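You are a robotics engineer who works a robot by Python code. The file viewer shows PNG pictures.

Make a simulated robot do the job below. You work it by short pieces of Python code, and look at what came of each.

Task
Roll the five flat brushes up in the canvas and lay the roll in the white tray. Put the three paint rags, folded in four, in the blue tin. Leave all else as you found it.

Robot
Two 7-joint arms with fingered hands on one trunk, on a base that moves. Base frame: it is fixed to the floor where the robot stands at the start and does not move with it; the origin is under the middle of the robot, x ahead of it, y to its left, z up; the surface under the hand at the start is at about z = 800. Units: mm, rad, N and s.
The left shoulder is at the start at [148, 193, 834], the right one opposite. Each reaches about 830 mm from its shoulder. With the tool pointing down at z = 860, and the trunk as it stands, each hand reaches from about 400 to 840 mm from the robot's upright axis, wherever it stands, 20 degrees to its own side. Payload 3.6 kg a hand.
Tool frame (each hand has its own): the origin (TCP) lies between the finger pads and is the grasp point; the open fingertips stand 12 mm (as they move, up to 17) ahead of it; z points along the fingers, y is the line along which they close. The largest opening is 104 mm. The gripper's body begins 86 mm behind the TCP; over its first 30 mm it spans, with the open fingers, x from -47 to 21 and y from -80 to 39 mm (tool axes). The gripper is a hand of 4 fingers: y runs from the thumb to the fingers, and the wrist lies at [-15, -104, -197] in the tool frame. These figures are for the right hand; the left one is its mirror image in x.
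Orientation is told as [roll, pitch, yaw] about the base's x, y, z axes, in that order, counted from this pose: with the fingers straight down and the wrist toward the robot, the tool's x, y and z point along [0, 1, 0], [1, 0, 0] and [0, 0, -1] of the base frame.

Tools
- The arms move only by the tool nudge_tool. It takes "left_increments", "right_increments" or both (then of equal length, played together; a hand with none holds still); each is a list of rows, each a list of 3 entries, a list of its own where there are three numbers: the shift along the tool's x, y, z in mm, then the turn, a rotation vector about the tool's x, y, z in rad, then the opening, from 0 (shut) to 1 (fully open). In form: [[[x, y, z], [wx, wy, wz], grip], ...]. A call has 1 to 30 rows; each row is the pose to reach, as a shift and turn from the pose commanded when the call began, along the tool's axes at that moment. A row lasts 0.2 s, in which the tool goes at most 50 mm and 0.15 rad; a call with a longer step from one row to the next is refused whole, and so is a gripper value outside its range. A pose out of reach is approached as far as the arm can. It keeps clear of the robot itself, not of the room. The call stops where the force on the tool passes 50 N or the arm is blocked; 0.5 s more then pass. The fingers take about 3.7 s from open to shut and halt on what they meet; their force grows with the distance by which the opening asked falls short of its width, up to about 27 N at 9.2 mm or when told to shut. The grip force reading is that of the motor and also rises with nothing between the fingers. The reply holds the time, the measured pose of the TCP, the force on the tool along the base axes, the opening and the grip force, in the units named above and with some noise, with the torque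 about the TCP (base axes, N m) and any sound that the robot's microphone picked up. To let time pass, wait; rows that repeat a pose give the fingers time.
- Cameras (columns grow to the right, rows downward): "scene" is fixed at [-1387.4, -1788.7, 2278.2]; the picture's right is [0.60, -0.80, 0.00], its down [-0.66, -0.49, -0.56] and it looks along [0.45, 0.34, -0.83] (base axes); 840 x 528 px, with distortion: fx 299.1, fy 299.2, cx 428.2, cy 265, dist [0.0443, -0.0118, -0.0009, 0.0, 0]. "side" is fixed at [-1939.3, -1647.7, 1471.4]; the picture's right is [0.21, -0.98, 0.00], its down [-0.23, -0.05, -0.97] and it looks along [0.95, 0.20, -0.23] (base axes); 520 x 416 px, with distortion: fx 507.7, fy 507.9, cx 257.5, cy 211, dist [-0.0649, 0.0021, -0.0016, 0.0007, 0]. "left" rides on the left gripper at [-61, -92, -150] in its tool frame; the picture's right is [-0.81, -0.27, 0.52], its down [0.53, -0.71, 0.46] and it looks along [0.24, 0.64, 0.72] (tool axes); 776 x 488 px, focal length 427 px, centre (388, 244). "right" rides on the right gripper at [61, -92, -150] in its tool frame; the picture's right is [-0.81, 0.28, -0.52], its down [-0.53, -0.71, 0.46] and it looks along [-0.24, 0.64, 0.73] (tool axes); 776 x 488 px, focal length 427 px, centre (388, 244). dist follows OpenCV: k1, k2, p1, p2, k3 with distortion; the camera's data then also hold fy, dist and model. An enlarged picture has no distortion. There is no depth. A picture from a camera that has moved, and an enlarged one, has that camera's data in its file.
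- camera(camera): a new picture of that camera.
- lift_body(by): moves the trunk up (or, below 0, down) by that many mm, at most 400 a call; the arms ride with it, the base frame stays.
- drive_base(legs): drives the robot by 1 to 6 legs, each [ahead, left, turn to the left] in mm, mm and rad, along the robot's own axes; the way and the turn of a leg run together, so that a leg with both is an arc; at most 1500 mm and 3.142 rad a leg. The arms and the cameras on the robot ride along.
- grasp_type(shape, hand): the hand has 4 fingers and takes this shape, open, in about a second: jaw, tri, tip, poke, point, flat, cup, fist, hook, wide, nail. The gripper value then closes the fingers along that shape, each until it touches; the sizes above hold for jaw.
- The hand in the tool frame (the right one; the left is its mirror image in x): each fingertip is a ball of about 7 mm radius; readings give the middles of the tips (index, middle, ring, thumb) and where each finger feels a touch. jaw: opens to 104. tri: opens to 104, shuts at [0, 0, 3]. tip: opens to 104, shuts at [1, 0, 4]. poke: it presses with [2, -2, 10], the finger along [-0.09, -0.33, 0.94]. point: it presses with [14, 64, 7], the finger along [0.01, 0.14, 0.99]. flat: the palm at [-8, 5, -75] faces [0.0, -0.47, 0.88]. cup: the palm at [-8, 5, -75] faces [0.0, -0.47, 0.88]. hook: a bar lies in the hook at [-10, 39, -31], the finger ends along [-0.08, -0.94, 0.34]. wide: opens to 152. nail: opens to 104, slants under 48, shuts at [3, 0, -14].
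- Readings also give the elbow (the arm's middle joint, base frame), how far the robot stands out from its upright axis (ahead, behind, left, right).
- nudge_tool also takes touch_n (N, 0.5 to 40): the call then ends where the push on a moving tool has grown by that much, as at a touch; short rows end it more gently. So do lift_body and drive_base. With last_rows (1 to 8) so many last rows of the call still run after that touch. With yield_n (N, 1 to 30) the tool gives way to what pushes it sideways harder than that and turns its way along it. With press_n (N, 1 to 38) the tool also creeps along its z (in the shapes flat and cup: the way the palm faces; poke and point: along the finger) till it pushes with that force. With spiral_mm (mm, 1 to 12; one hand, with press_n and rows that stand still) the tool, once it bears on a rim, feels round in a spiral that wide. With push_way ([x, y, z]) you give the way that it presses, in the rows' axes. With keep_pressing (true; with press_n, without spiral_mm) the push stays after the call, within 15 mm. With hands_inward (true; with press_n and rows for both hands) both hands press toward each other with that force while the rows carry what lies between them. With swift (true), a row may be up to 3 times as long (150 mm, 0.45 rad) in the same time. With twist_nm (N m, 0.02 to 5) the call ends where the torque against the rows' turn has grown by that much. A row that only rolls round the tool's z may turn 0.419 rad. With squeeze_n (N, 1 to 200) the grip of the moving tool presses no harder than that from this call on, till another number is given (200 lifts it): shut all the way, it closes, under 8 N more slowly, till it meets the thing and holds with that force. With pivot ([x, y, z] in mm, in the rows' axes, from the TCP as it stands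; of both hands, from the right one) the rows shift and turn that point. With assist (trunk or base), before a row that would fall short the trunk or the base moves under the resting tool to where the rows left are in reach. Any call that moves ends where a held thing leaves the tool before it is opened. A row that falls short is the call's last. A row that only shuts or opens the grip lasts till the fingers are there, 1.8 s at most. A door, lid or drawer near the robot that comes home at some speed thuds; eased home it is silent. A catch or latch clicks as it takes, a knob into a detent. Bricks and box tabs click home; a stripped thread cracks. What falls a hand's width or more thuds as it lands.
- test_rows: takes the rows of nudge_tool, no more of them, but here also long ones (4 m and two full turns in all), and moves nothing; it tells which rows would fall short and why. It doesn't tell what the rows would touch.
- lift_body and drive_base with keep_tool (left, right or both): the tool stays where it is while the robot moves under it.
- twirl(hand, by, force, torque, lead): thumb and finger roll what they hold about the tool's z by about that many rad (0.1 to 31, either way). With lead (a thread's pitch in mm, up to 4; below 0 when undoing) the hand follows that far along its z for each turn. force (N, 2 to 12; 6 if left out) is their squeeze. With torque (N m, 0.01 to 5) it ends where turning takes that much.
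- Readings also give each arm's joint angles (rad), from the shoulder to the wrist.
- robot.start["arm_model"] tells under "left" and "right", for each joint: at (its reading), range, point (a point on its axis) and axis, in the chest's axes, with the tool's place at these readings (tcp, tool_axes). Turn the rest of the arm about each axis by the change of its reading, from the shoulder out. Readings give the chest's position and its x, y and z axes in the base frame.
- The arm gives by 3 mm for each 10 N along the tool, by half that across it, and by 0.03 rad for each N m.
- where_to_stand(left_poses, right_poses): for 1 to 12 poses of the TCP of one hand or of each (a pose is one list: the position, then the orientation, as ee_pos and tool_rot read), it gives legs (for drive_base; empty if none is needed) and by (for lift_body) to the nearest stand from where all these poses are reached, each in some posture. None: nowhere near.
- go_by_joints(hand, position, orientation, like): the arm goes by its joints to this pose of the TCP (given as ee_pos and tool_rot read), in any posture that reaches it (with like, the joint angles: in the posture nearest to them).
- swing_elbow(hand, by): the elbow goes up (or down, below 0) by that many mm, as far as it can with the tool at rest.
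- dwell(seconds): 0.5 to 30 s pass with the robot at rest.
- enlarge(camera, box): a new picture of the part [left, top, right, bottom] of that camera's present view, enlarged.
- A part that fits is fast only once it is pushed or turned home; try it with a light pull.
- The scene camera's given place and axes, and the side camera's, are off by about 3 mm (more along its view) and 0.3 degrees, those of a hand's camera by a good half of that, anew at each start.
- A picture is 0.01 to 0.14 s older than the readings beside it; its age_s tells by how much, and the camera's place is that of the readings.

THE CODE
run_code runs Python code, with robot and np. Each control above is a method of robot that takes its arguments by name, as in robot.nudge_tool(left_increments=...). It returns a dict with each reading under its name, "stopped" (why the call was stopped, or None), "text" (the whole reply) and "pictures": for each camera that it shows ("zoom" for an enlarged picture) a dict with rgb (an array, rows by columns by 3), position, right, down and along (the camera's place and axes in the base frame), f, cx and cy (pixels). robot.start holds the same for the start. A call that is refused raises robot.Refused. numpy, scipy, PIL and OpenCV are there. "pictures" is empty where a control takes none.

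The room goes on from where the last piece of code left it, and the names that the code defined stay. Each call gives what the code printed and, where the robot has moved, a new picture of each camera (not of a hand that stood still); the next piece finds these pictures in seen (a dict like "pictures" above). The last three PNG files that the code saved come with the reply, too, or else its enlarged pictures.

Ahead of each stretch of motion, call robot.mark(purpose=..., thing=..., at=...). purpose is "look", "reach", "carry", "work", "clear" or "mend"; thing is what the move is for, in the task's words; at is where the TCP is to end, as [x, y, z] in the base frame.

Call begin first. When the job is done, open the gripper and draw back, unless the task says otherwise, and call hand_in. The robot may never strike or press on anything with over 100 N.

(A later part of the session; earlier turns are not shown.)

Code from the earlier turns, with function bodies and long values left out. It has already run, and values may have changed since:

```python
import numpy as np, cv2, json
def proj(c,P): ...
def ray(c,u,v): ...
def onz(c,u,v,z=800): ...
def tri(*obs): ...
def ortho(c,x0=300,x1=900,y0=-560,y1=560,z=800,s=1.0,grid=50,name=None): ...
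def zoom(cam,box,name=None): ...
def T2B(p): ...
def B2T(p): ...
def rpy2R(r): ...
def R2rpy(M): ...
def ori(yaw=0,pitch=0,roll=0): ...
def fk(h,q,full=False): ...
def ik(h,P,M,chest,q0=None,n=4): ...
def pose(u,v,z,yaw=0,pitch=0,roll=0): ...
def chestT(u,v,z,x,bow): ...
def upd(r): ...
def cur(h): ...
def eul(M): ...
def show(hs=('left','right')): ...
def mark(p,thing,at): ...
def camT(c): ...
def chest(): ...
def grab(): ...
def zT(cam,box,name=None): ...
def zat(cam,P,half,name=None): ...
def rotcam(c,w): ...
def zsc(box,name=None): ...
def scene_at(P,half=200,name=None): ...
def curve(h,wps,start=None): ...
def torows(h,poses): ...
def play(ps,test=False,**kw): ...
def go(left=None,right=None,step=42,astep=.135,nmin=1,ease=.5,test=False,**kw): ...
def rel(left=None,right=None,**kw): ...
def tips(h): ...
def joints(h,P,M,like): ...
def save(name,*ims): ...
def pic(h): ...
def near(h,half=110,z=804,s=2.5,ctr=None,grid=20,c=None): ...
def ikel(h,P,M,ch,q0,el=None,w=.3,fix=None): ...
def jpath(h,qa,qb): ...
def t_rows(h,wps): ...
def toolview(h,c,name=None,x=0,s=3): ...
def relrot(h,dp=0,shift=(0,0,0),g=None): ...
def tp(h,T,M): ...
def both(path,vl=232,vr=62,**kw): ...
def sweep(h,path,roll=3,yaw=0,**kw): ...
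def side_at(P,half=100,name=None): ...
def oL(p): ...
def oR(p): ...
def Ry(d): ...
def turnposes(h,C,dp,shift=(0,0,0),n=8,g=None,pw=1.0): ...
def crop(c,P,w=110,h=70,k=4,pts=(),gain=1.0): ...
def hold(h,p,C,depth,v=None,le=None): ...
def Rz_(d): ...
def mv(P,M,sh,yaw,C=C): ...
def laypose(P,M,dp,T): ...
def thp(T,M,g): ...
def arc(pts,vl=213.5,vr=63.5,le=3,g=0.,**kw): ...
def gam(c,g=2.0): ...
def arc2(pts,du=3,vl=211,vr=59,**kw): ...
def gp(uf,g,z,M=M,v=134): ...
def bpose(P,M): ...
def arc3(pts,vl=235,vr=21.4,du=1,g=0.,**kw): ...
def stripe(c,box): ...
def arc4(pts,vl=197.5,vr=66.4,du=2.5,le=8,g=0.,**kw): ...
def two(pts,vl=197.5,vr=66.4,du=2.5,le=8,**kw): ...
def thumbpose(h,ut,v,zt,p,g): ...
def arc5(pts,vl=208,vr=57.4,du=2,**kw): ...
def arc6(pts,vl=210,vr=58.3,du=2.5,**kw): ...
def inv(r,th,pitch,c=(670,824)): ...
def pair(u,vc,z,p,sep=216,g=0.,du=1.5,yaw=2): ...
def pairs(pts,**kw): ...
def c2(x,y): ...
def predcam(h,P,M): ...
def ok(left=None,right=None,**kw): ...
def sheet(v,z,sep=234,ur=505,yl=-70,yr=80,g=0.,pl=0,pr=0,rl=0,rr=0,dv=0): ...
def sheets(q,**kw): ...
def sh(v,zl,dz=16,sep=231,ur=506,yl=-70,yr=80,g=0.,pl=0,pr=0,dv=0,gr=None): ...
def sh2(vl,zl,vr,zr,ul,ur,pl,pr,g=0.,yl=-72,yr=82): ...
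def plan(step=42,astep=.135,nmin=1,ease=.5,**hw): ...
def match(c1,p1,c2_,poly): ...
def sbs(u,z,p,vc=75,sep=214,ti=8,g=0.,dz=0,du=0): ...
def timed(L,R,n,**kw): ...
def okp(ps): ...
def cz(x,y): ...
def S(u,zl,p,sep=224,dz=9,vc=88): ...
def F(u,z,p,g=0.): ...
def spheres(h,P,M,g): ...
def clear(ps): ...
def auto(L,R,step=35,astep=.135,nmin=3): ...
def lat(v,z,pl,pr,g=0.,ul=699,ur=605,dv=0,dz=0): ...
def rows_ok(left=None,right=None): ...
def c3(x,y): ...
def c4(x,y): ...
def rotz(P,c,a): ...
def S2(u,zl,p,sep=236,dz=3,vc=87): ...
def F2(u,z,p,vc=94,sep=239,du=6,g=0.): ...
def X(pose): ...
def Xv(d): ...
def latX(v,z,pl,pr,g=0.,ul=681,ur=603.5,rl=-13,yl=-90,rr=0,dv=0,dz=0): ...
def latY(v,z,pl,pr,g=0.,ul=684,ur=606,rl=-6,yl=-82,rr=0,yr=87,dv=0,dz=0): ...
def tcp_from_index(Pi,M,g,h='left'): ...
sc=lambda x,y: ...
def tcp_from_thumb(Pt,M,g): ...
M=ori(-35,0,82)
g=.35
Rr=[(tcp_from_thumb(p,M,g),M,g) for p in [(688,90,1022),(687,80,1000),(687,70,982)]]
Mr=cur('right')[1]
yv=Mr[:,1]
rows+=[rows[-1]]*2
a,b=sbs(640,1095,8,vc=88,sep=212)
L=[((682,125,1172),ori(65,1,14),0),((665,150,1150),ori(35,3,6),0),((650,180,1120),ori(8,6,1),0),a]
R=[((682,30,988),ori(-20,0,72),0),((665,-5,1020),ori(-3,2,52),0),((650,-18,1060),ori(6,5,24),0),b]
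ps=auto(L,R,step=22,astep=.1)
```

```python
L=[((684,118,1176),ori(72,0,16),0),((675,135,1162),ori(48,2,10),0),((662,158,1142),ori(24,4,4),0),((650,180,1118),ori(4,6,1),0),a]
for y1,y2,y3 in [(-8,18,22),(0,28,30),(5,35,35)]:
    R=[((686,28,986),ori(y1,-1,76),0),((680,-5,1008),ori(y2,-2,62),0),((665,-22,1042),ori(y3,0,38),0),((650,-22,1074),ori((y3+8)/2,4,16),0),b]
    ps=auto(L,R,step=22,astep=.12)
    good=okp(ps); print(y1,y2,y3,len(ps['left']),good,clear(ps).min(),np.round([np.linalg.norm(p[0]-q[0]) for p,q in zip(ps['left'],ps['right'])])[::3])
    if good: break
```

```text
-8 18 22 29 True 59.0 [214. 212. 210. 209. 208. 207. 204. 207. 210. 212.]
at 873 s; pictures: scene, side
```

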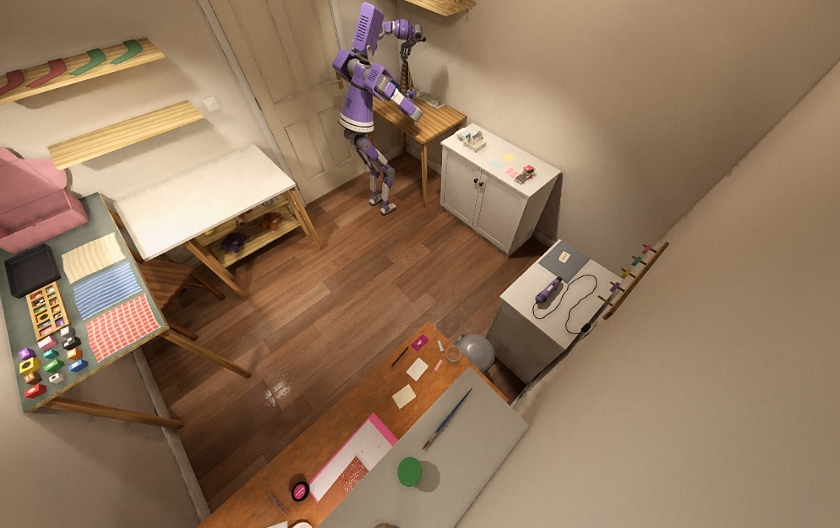

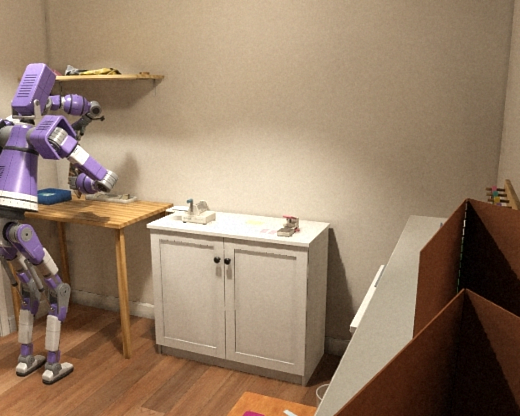

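```python
mark('work','brown paint rag',b[0]); play(ps)
show()
```

```text
left P [ 639.7  194.1 1094.8] ypr [-7.8  7.9 -0.1] F [ 0.5 -0.5 -0.1] w 0.0 ff 17.8 elb [ 400.4  453.  1344. ] q [2.5, 0.99, -2.08, 2.14, 1.39, -1.12, 1.05]
right P [ 639.3  -18.  1094.5] ypr [8.1 7.6 0. ] F [ 0.1 -0.1 -0.2] w 0.0 ff 17.8 elb [ 479.2 -304.1 1397. ] q [2.5, 0.5, -2.06, 2.05, 1.42, -1.07, 1.45]
left joints allow a turn about the tool's z of: [3.491, -2.443] | right joints allow a turn about the tool's z of: [2.443, -3.665]
at 880 s; pictures: scene, right, left, side
```

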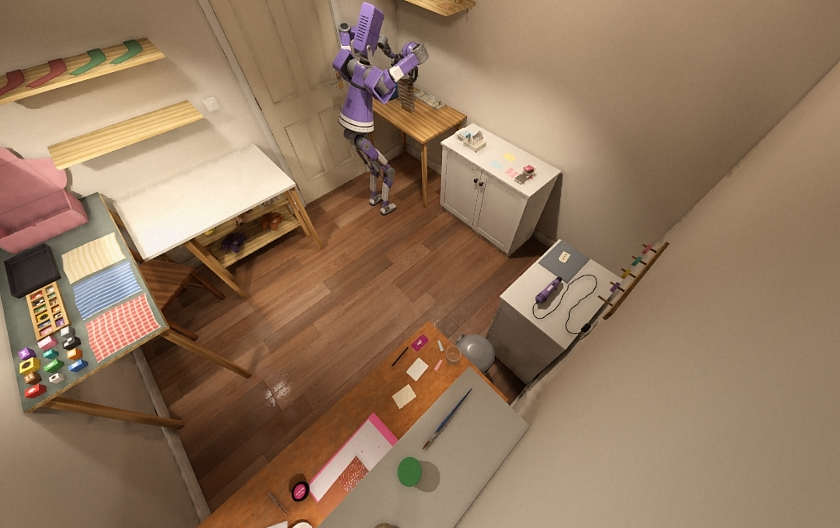

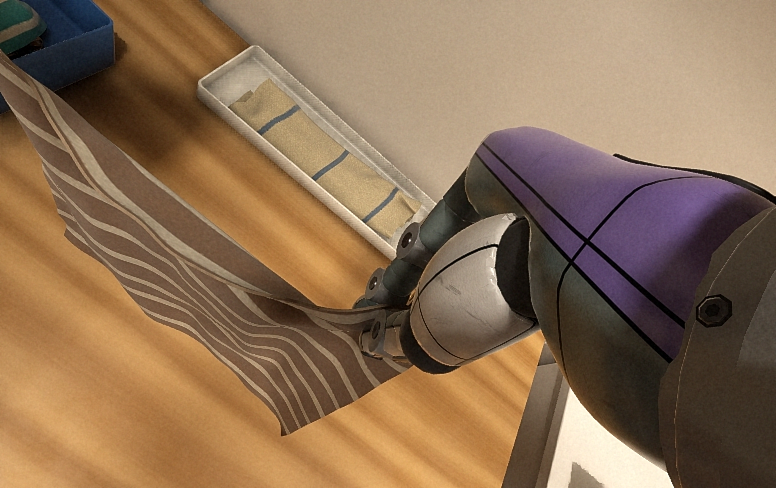

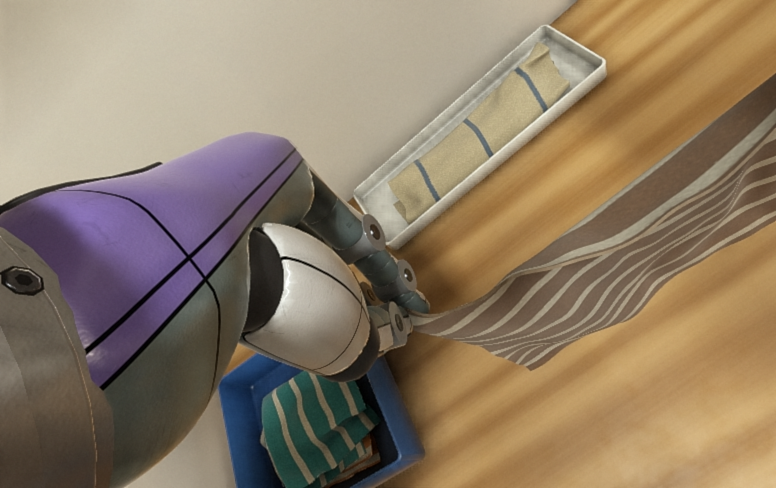

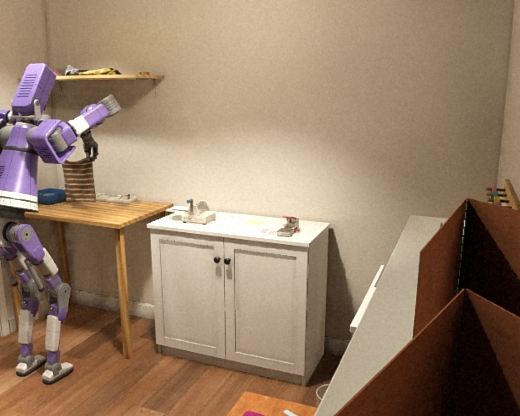

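```python
zs=side_at(np.array([640,86,980.]),220,'a.png'); cR=pic('right'); cL=pic('left')
save('b.png',cL['rgb'],cR['rgb']); zc=scene_at(np.array([640,86,980.]),260,'c.png')
```

```text
at 880 s; pictures: a.png, b.png, c.png
```

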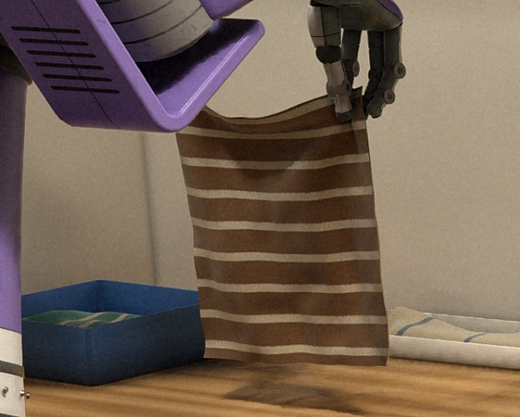

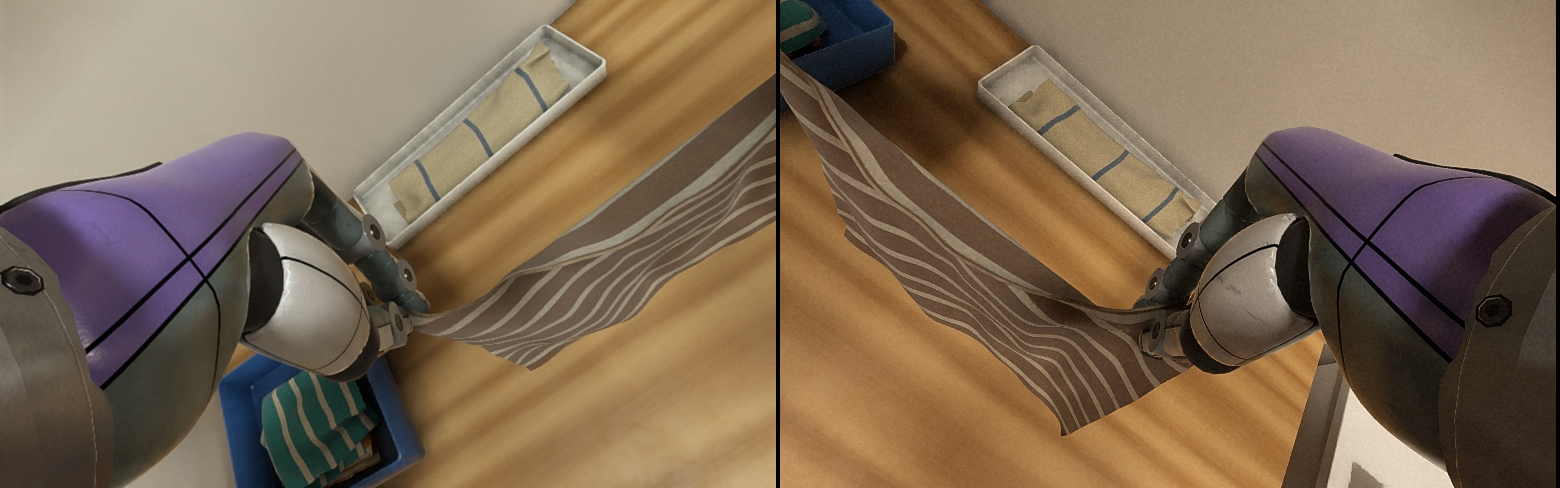

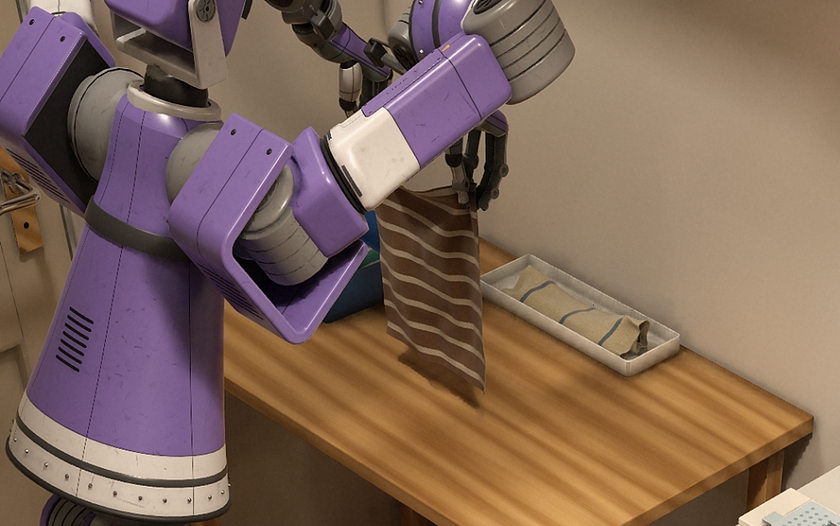

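```python
print('hem right',tri((zs,386,366),(cR,282,435)))
print('hem left',tri((zs,204,358),(cL,530,371)),tri((cR,65,234),(cL,530,371)))
top=[match(zs,p,cR,[(385,308),(350,314),(310,310),(250,289),(190,260),(140,228),(100,192),(65,140),(35,90),(0,58)]) for p in [(325,97),(295,106),(262,117),(235,118),(210,110)]]
print(top)
pts=[cur('right')[0]]+[t[0] for t in top]+[cur('left')[0]]
print(sum(np.linalg.norm(np.array(a_)-np.array(b_)) for a_,b_ in zip(pts[:-1],pts[1:])))
zat('left',cur('left')[0],35,'b.png'); zat('right',cur('right')[0],45,'c.png'); print(tips('left'),tips('right'))
```

```text
hem right (array([615.2, -61.9, 860.8]), [np.float64(0.89835945676402), np.float64(0.8983594567642443)])
hem left (array([643.5, 182.9, 842.5]), [np.float64(0.957323667318644), np.float64(0.9573236673184795)]) (array([645.7, 183.8, 839.6]), [np.float64(2.2548962797912315), np.float64(2.2548962797913656)])
[(array([ 630.3,   -2.1, 1104.9]), np.float64(0.1)), (array([ 619.6,   23.9, 1096.7]), np.float64(0.1)), (array([ 614.6,   58.6, 1085.5]), np.float64(0.2)), (array([ 614.6,   90.5, 1082.9]), np.float64(0.1)), (array([ 625.6,  129.7, 1087.1]), np.float64(0.0))]
226.3992142488263
[[ 644.   184.4 1088.6]
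 [ 642.1  204.9 1094.2]
 [ 643.9  222.1 1094.8]
 [ 643.   193.  1095.6]] [[ 639.4  -10.5 1090. ]
 [ 639.9  -31.1 1090.4]
 [ 642.6  -45.5 1094.8]
 [ 632.3  -20.6 1092.6]]
at 880 s; pictures: b.png, c.png
```

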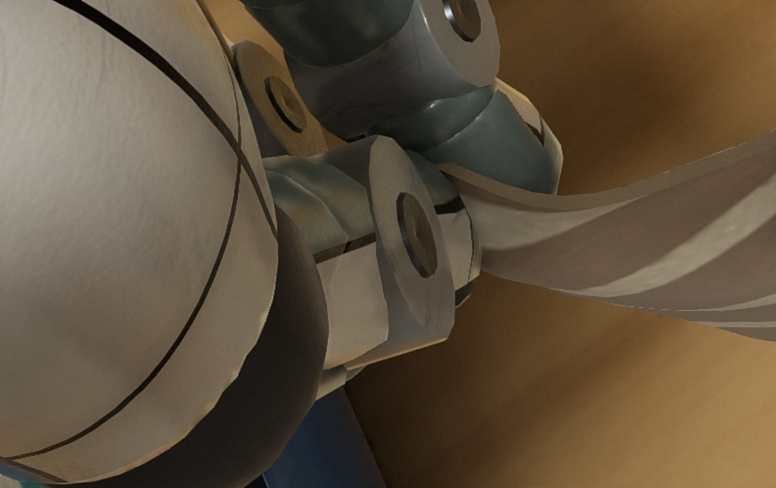

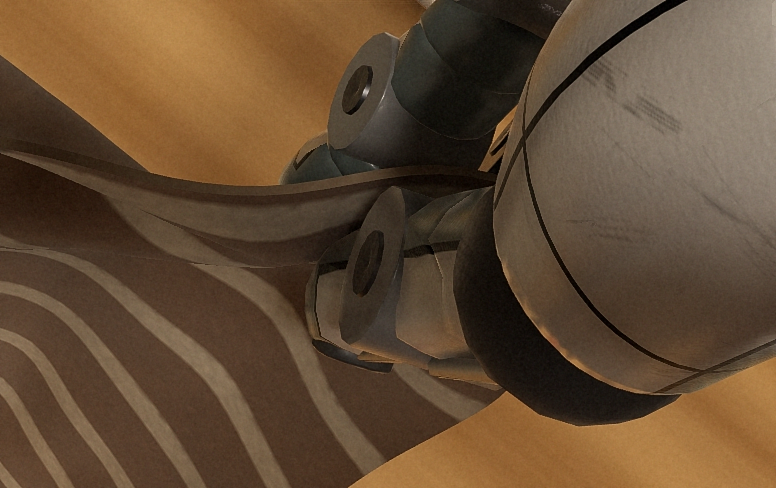

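```python
def S3(u,zl,p,sep=216,dz=19,vc=103): return sbs(u,zl-dz,p,vc=vc,sep=sep,dz=dz)
q=[S3(618,1094,12,214,12,97),S3(600,1073,14),S3(607,1049,13),S3(651,1012,10),S3(709,967,6),S3(749,934,3),S3(761,925,2)]
if ok([a for a,b in q],[b for a,b in q],step=18):
    mark('work','brown paint rag',q[-1][1][0]); sheets(q,step=18)
show()
cR=pic('right'); cL=pic('left'); zc=scene_at(np.array([690,86,850.]),260,'c.png')
save('a.png',ortho(zc,540,820,-90,270,z=802,s=2),ortho(cR,540,820,-90,270,z=802,s=2))
zs=side_at(np.array([690,86,850.]),200,'b.png')
```

```text
left P [760.2 210.4 924.9] ypr [-8.3  2.3  0. ] F [ 0.7 -0.6  0. ] w 0.0 ff 17.5 elb [ 473.1  405.2 1263. ] q [2.04, 0.76, -2.15, 1.63, 1.02, -0.67, 1.09]
right P [760.9  -5.7 906.5] ypr [ 8.   2.1 -0.2] F [-0.2 -0.3 -0.6] w 0.0 ff 17.6 elb [ 538.8 -246.5 1256. ] q [1.99, 0.3, -2.15, 1.5, 0.96, -0.81, 1.47]
left joints allow a turn about the tool's z of: [0.175, -2.269] | right joints allow a turn about the tool's z of: [1.571, -0.524]
at 885 s; pictures: scene, right, left, side, c.png, a.png, b.png
```

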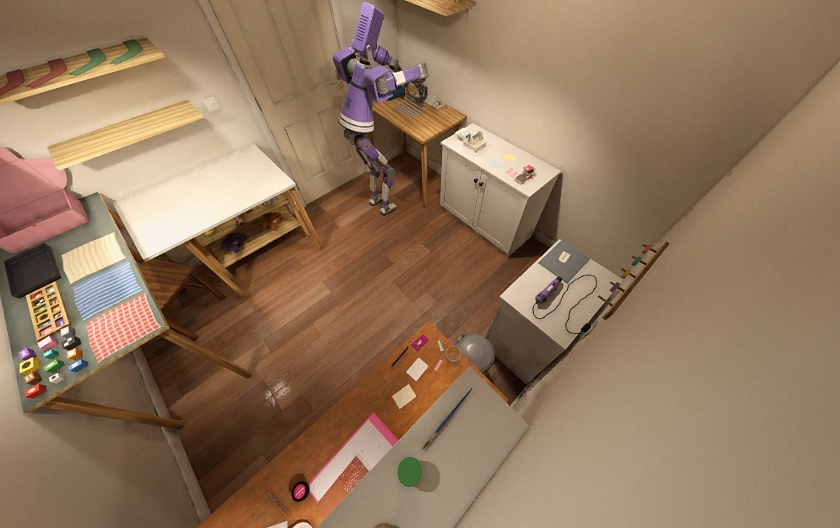

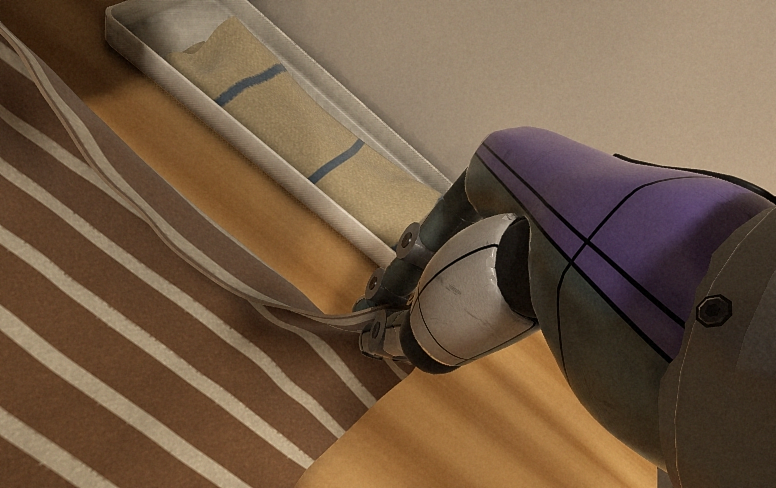

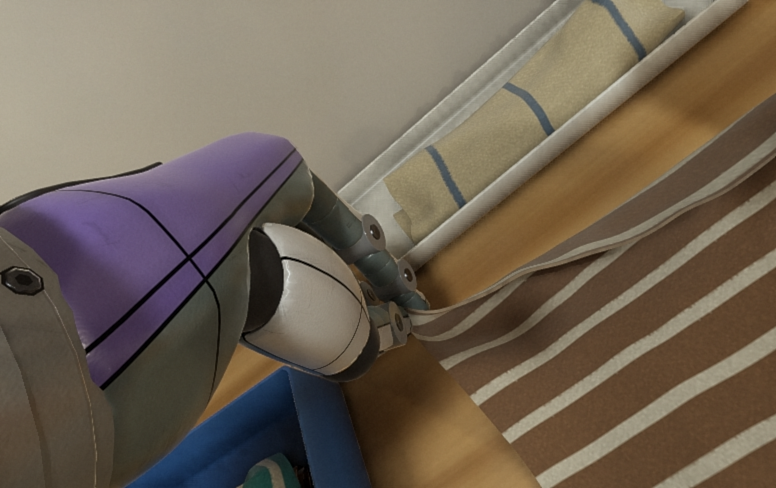

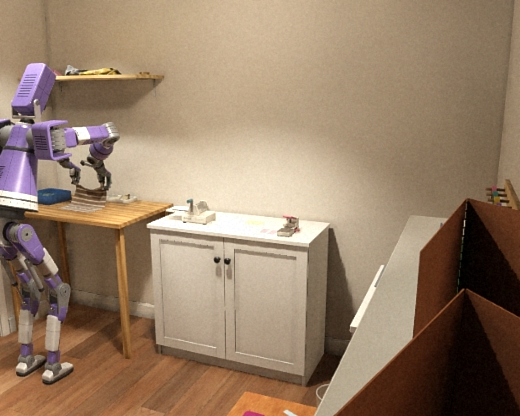

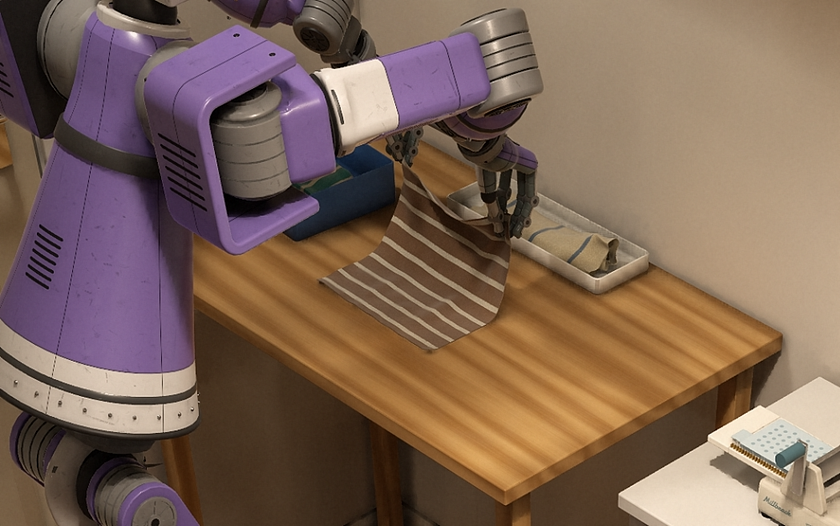

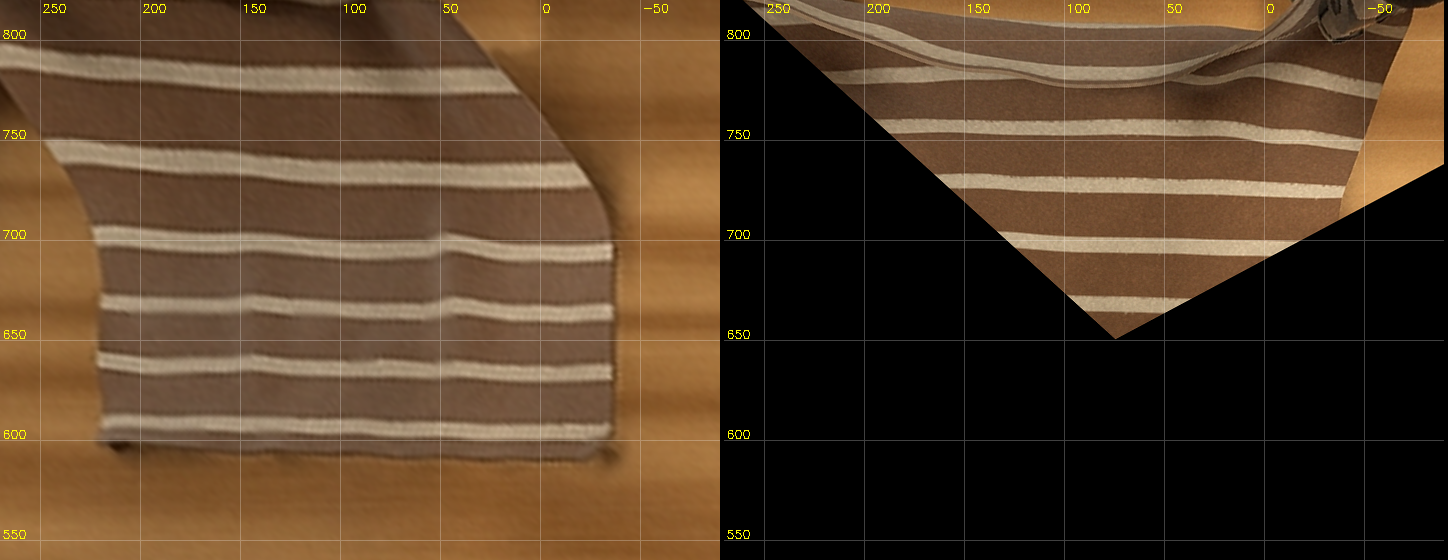

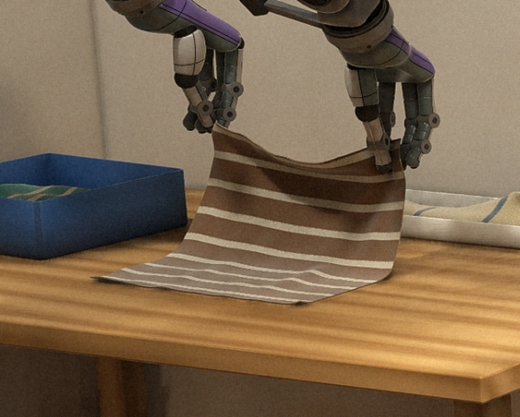

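```python
L=[((728,211,920),ori(-8,-4,0),0),((690,212,894),ori(-8,-13,0),0),((648,213,858),ori(-8,-22,0),0),((615,214,829),ori(-8,-28,0),0),((604,214,817.5),ori(-8,-30,0),0)]
R=[((728,-6,902),ori(8,-4,0),0),((692,-6,880),ori(8,-14,0),0),((652,-6,851),ori(8,-26,0),0),((621,-6.5,827),ori(8,-35,0),0),((611,-7,818),ori(8,-38,0),0)]
ps=auto(L,R,step=16,astep=.09); print(len(ps['left']),clear(ps).min())
if okp(ps):
    mark('work','brown paint rag',R[-1][0]); play(ps)
show()
cR=pic('right'); cL=pic('left')
save('a.png',ortho(cL,550,790,-90,270,z=803,s=2),ortho(cR,550,790,-90,270,z=803,s=2))
zs=side_at(np.array([660,90,820.]),150,'c.png')
```

```text
22 69.0
left P [604.1 214.  817.4] ypr [ -8.  -30.    0.3] F [ 0.5 -0.2 -0.5] w 0.0 ff 17.7 elb [ 366.  463. 1129.] q [1.26, 1.04, -2.03, 2.03, -0.77, -1.1, 2.11]
right P [611.7  -6.4 817.3] ypr [  7.8 -37.9   0. ] F [ 2.2 -0.3  0.1] w 0.0 ff 18.0 elb [ 465.6 -285.3 1068. ] q [1.31, 0.43, -2.17, 1.86, -0.59, -1.58, 2.1]
left joints allow a turn about the tool's z of: [1.571, -2.269] | right joints allow a turn about the tool's z of: [2.618, -2.094]
at 889 s; pictures: scene, right, left, side, a.png, c.png
```

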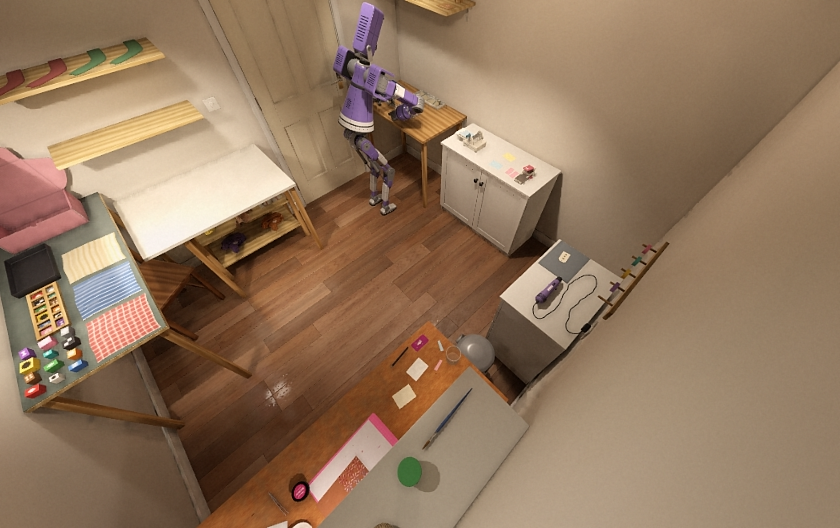

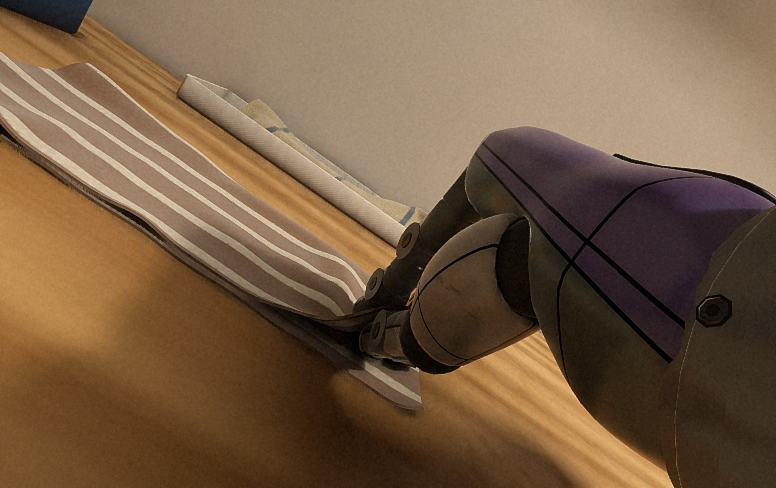

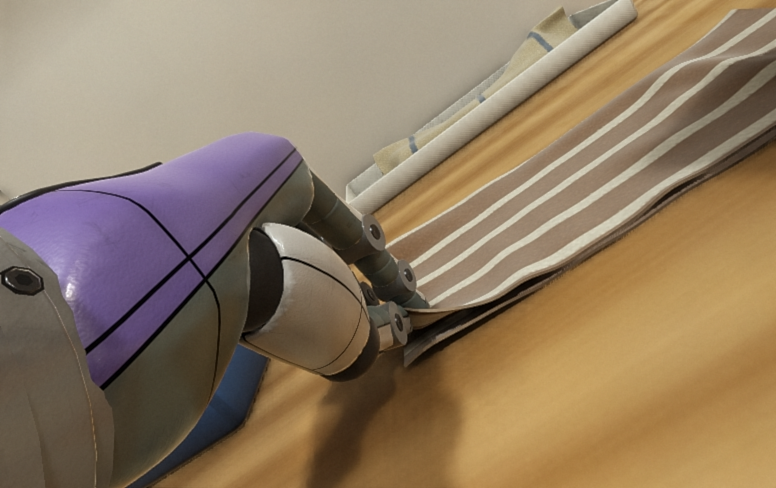

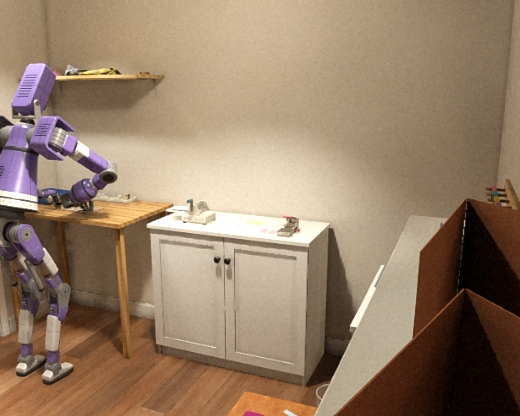

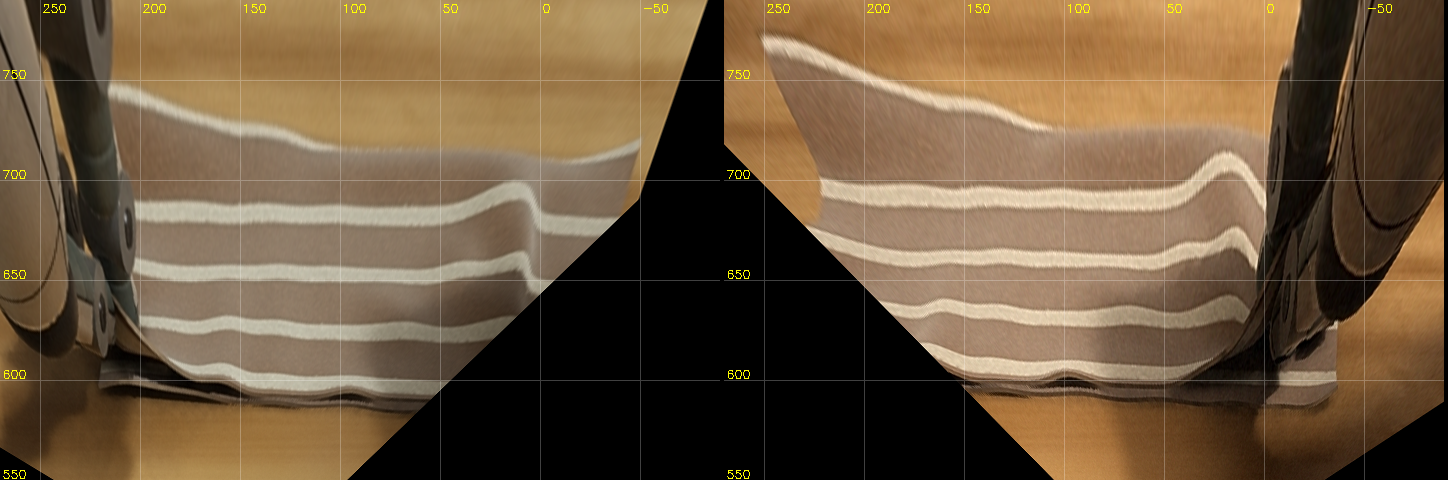

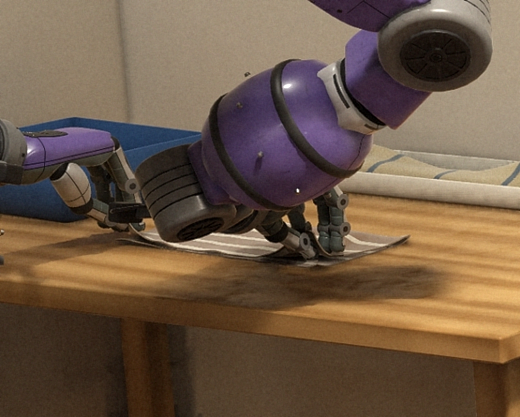

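```python
rows=[((-3,0,2),.06),((-5,0,5),.14),((-12,0,9),.14),((-22,0,17),.14),((-30,0,32),.16)]
print(rows_ok(rows,rows))
mark('clear','brown paint rag',cur('right')[0]+[-30,0,32]); rel(left=rows,right=rows)
show()
cR=pic('right'); cL=pic('left')
save('a.png',ortho(cL,550,790,-90,270,z=804,s=2),ortho(cR,550,790,-90,270,z=804,s=2))
zs=side_at(np.array([660,90,820.]),150,'c.png')
```

```text
True
left P [574.1 214.  849.4] ypr [ -8.  -30.    0.3] F [ 0.3 -0.  -0.3] w 13.9 ff 0.0 elb [ 347.9  479.  1146. ] q [1.28, 1.13, -2.06, 2.2, -0.78, -1.16, 2.04]
right P [581.3  -6.5 849.5] ypr [  7.8 -37.9   0. ] F [ 2.2 -0.3 -0.3] w 16.7 ff 0.0 elb [ 454.3 -301.5 1064. ] q [1.27, 0.48, -2.12, 2.03, -0.64, -1.66, 1.97]
left joints allow a turn about the tool's z of: [5.061, -1.745] | right joints allow a turn about the tool's z of: [2.269, -2.094]
at 891 s; pictures: scene, right, left, side, a.png, c.png
```

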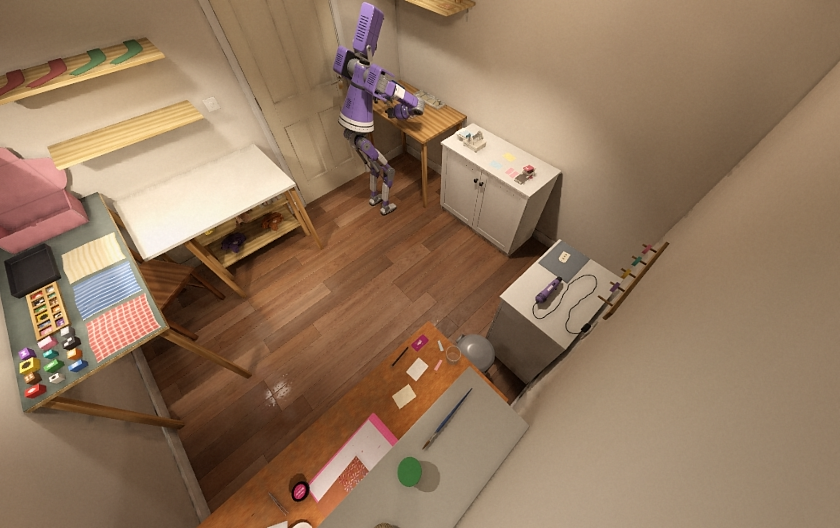

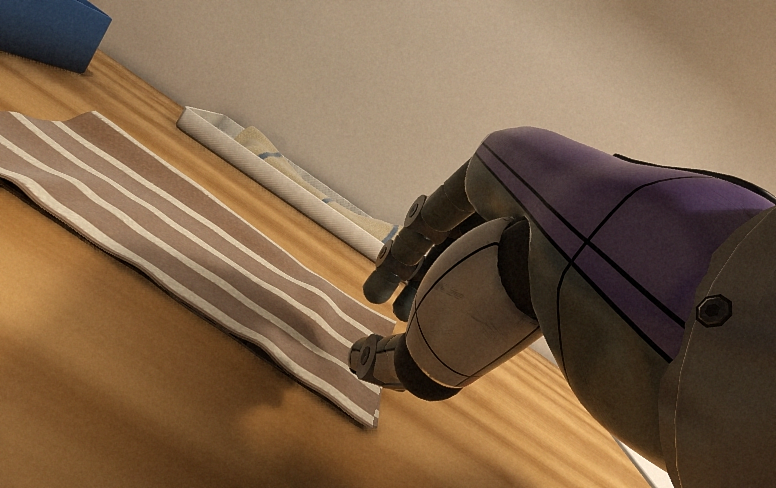

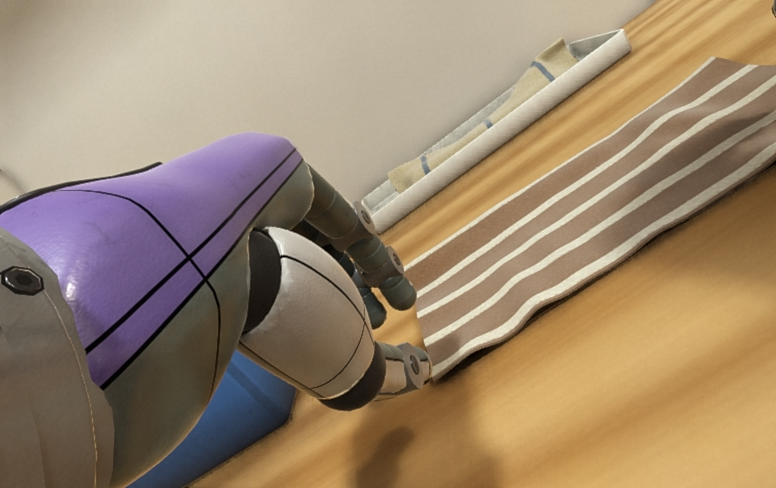

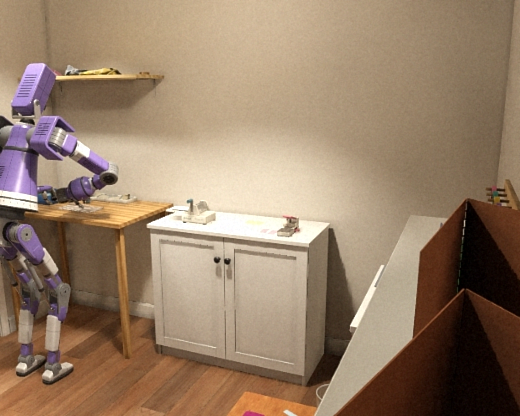

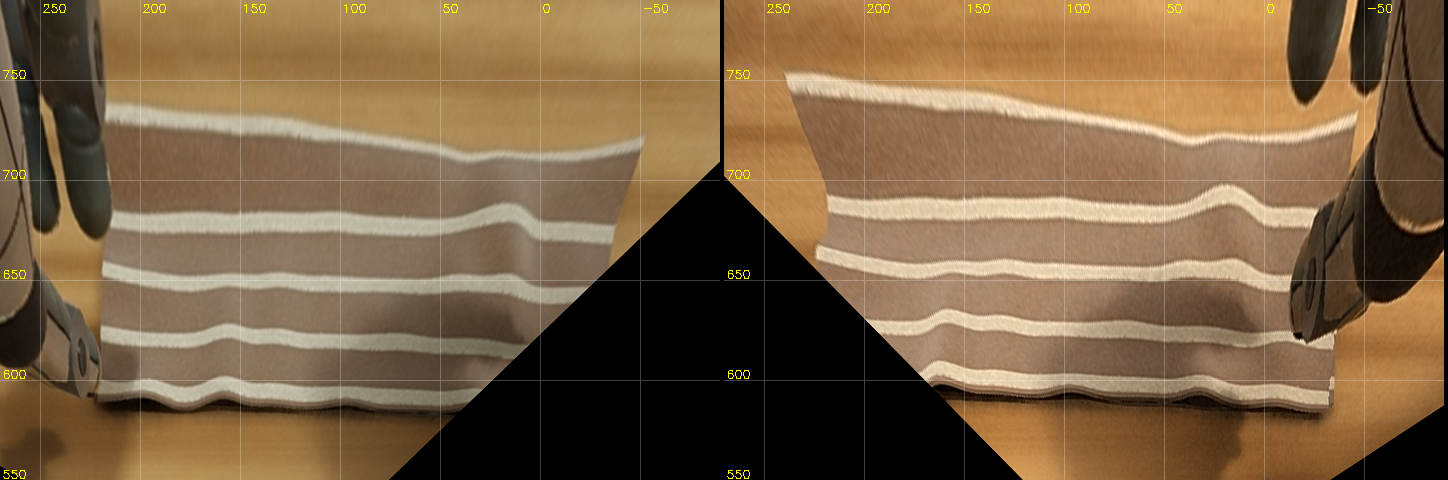

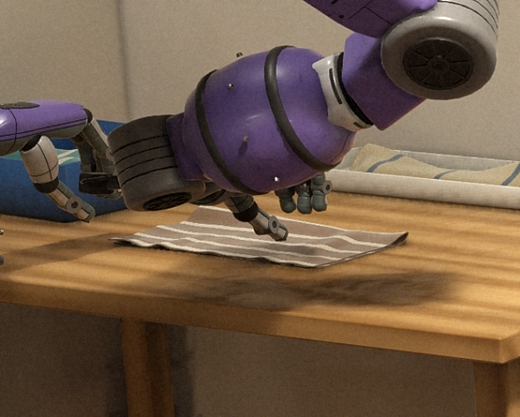

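```python
XF=dict(c=np.array([648.,-36.]),a=-1.5)
K=dict(ul=690,ur=604,rl=-6,yl=-87,rr=0,yr=87)
a,b=latY(-16,845,0.5,-4,.52,**K); print(a[0],b[0])
L=[((612,172,890),ori(-20,-13,0),.3),((668,70,885),ori(-58,1,-3),.45),a]
R=[((588,-30,875),ori(25,-20,0),.3),((596,-26,872),ori(58,-7,0),.45),b]
ps=auto(L,R); print(len(ps['left']),okp(ps),clear(ps))
```

```text
[690.5 -16.1 845. ] [604.6 -13.9 845. ]
23 True [ 97. 102. 108. 115. 123. 130. 137. 142. 136. 117.  96.  76.  59.  40.  28.  24.  28.  32.  25.  20.  19.  21.  23.]
at 891 s; pictures: scene, side
```

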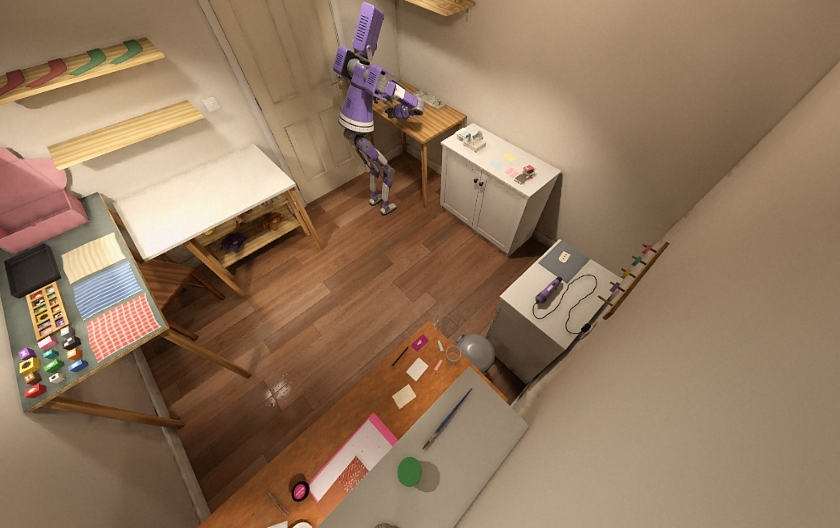

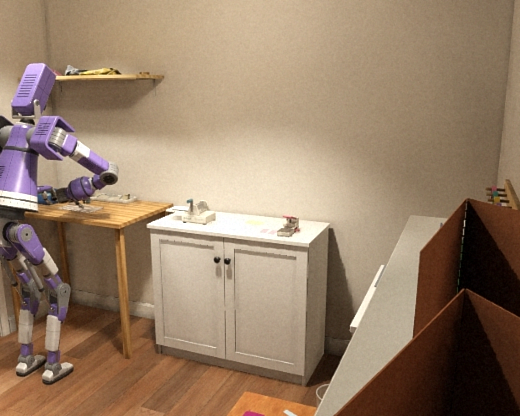

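```python
mark('reach','brown paint rag',b[0]); play(ps)
show(); print(tips('left'),tips('right'))
cR=pic('right'); cL=pic('left')
save('a.png',ortho(cL,550,790,-90,270,z=804,s=2),ortho(cR,550,790,-90,270,z=804,s=2))
```

```text
left P [691.7 -15.9 846.2] ypr [-88.4   0.   -5.9] F [ 0.4 -0.4  0.3] w 52.9 ff 0.1 elb [ 525.   265.3 1157. ] q [1.63, 0.28, -1.81, 1.06, 2.15, -0.82, -1.06]
right P [604.5 -14.2 845.2] ypr [85.6 -4.2 -0.4] F [ 0.1 -0.7 -0.2] w 52.8 ff 0.0 elb [ 523.5 -296.1 1259. ] q [2.03, 0.44, -2.5, 1.72, 0.13, 0.16, 1.22]
left joints allow a turn about the tool's z of: [0.524, -0.349] | right joints allow a turn about the tool's z of: [2.967, -1.571]
[[685.4 -50.5 842.7]
 [703.3 -49.5 841.3]
 [720.6 -50.5 842.9]
 [690.4  17.6 842.9]] [[600.4  20.  843.3]
 [618.4  19.2 844.4]
 [635.2  18.3 847.9]
 [602.  -48.6 840.2]]
at 897 s; pictures: scene, right, left, side, a.png
```

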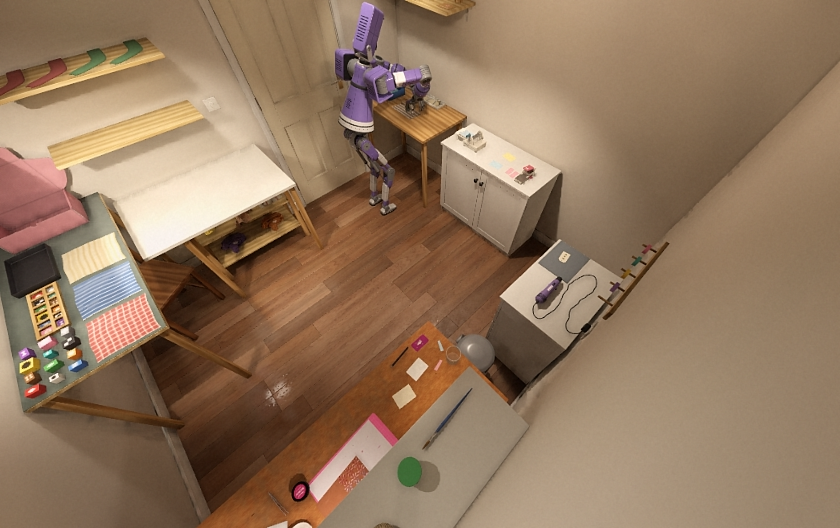

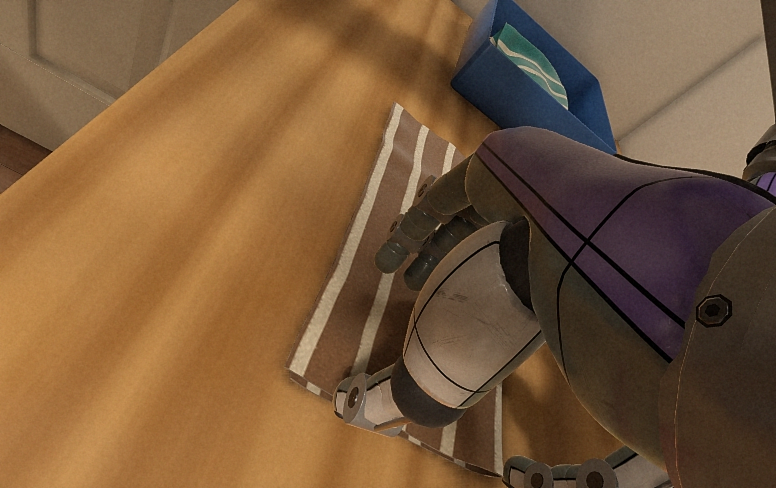

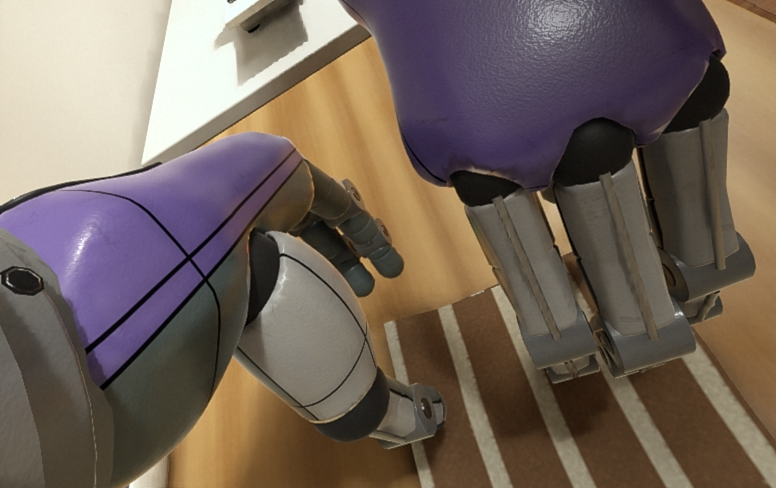

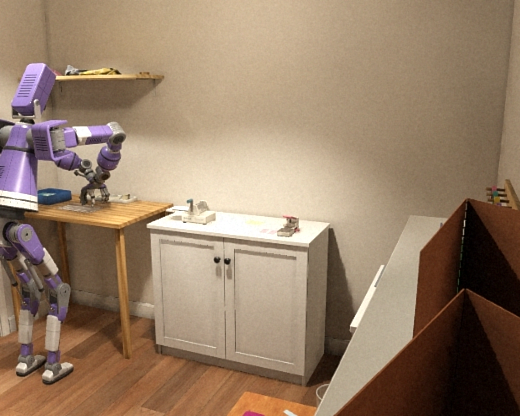

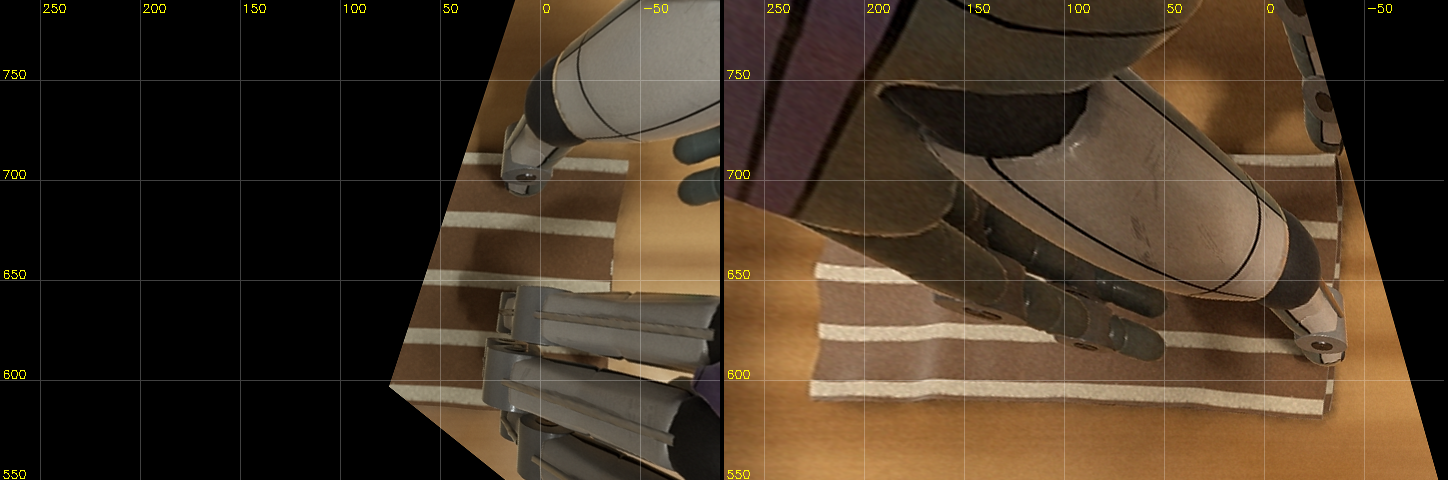

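```python
show(['left','right'])
print(XF,K)
import inspect
sc=robot.camera(camera='scene')
print(sc.keys())
```

```text
left P [691.7 -15.9 846.2] ypr [-88.4   0.   -5.9] F [ 0.4 -0.4  0.3] w 52.9 ff 0.1 elb [ 525.   265.3 1157. ] q [1.63, 0.28, -1.81, 1.06, 2.15, -0.82, -1.06]
right P [604.5 -14.2 845.2] ypr [85.6 -4.2 -0.4] F [ 0.1 -0.7 -0.2] w 52.8 ff 0.0 elb [ 523.5 -296.1 1259. ] q [2.03, 0.44, -2.5, 1.72, 0.13, 0.16, 1.22]
left joints allow a turn about the tool's z of: [0.524, -0.349] | right joints allow a turn about the tool's z of: [2.967, -1.571]
{'c': array([648., -36.]), 'a': -1.5} {'ul': 690, 'ur': 604, 'rl': -6, 'yl': -87, 'rr': 0, 'yr': 87}
dict_keys(['stopped', 'text', 'taken', 'pictures'])
at 897 s; pictures: none, as the robot has not moved
```

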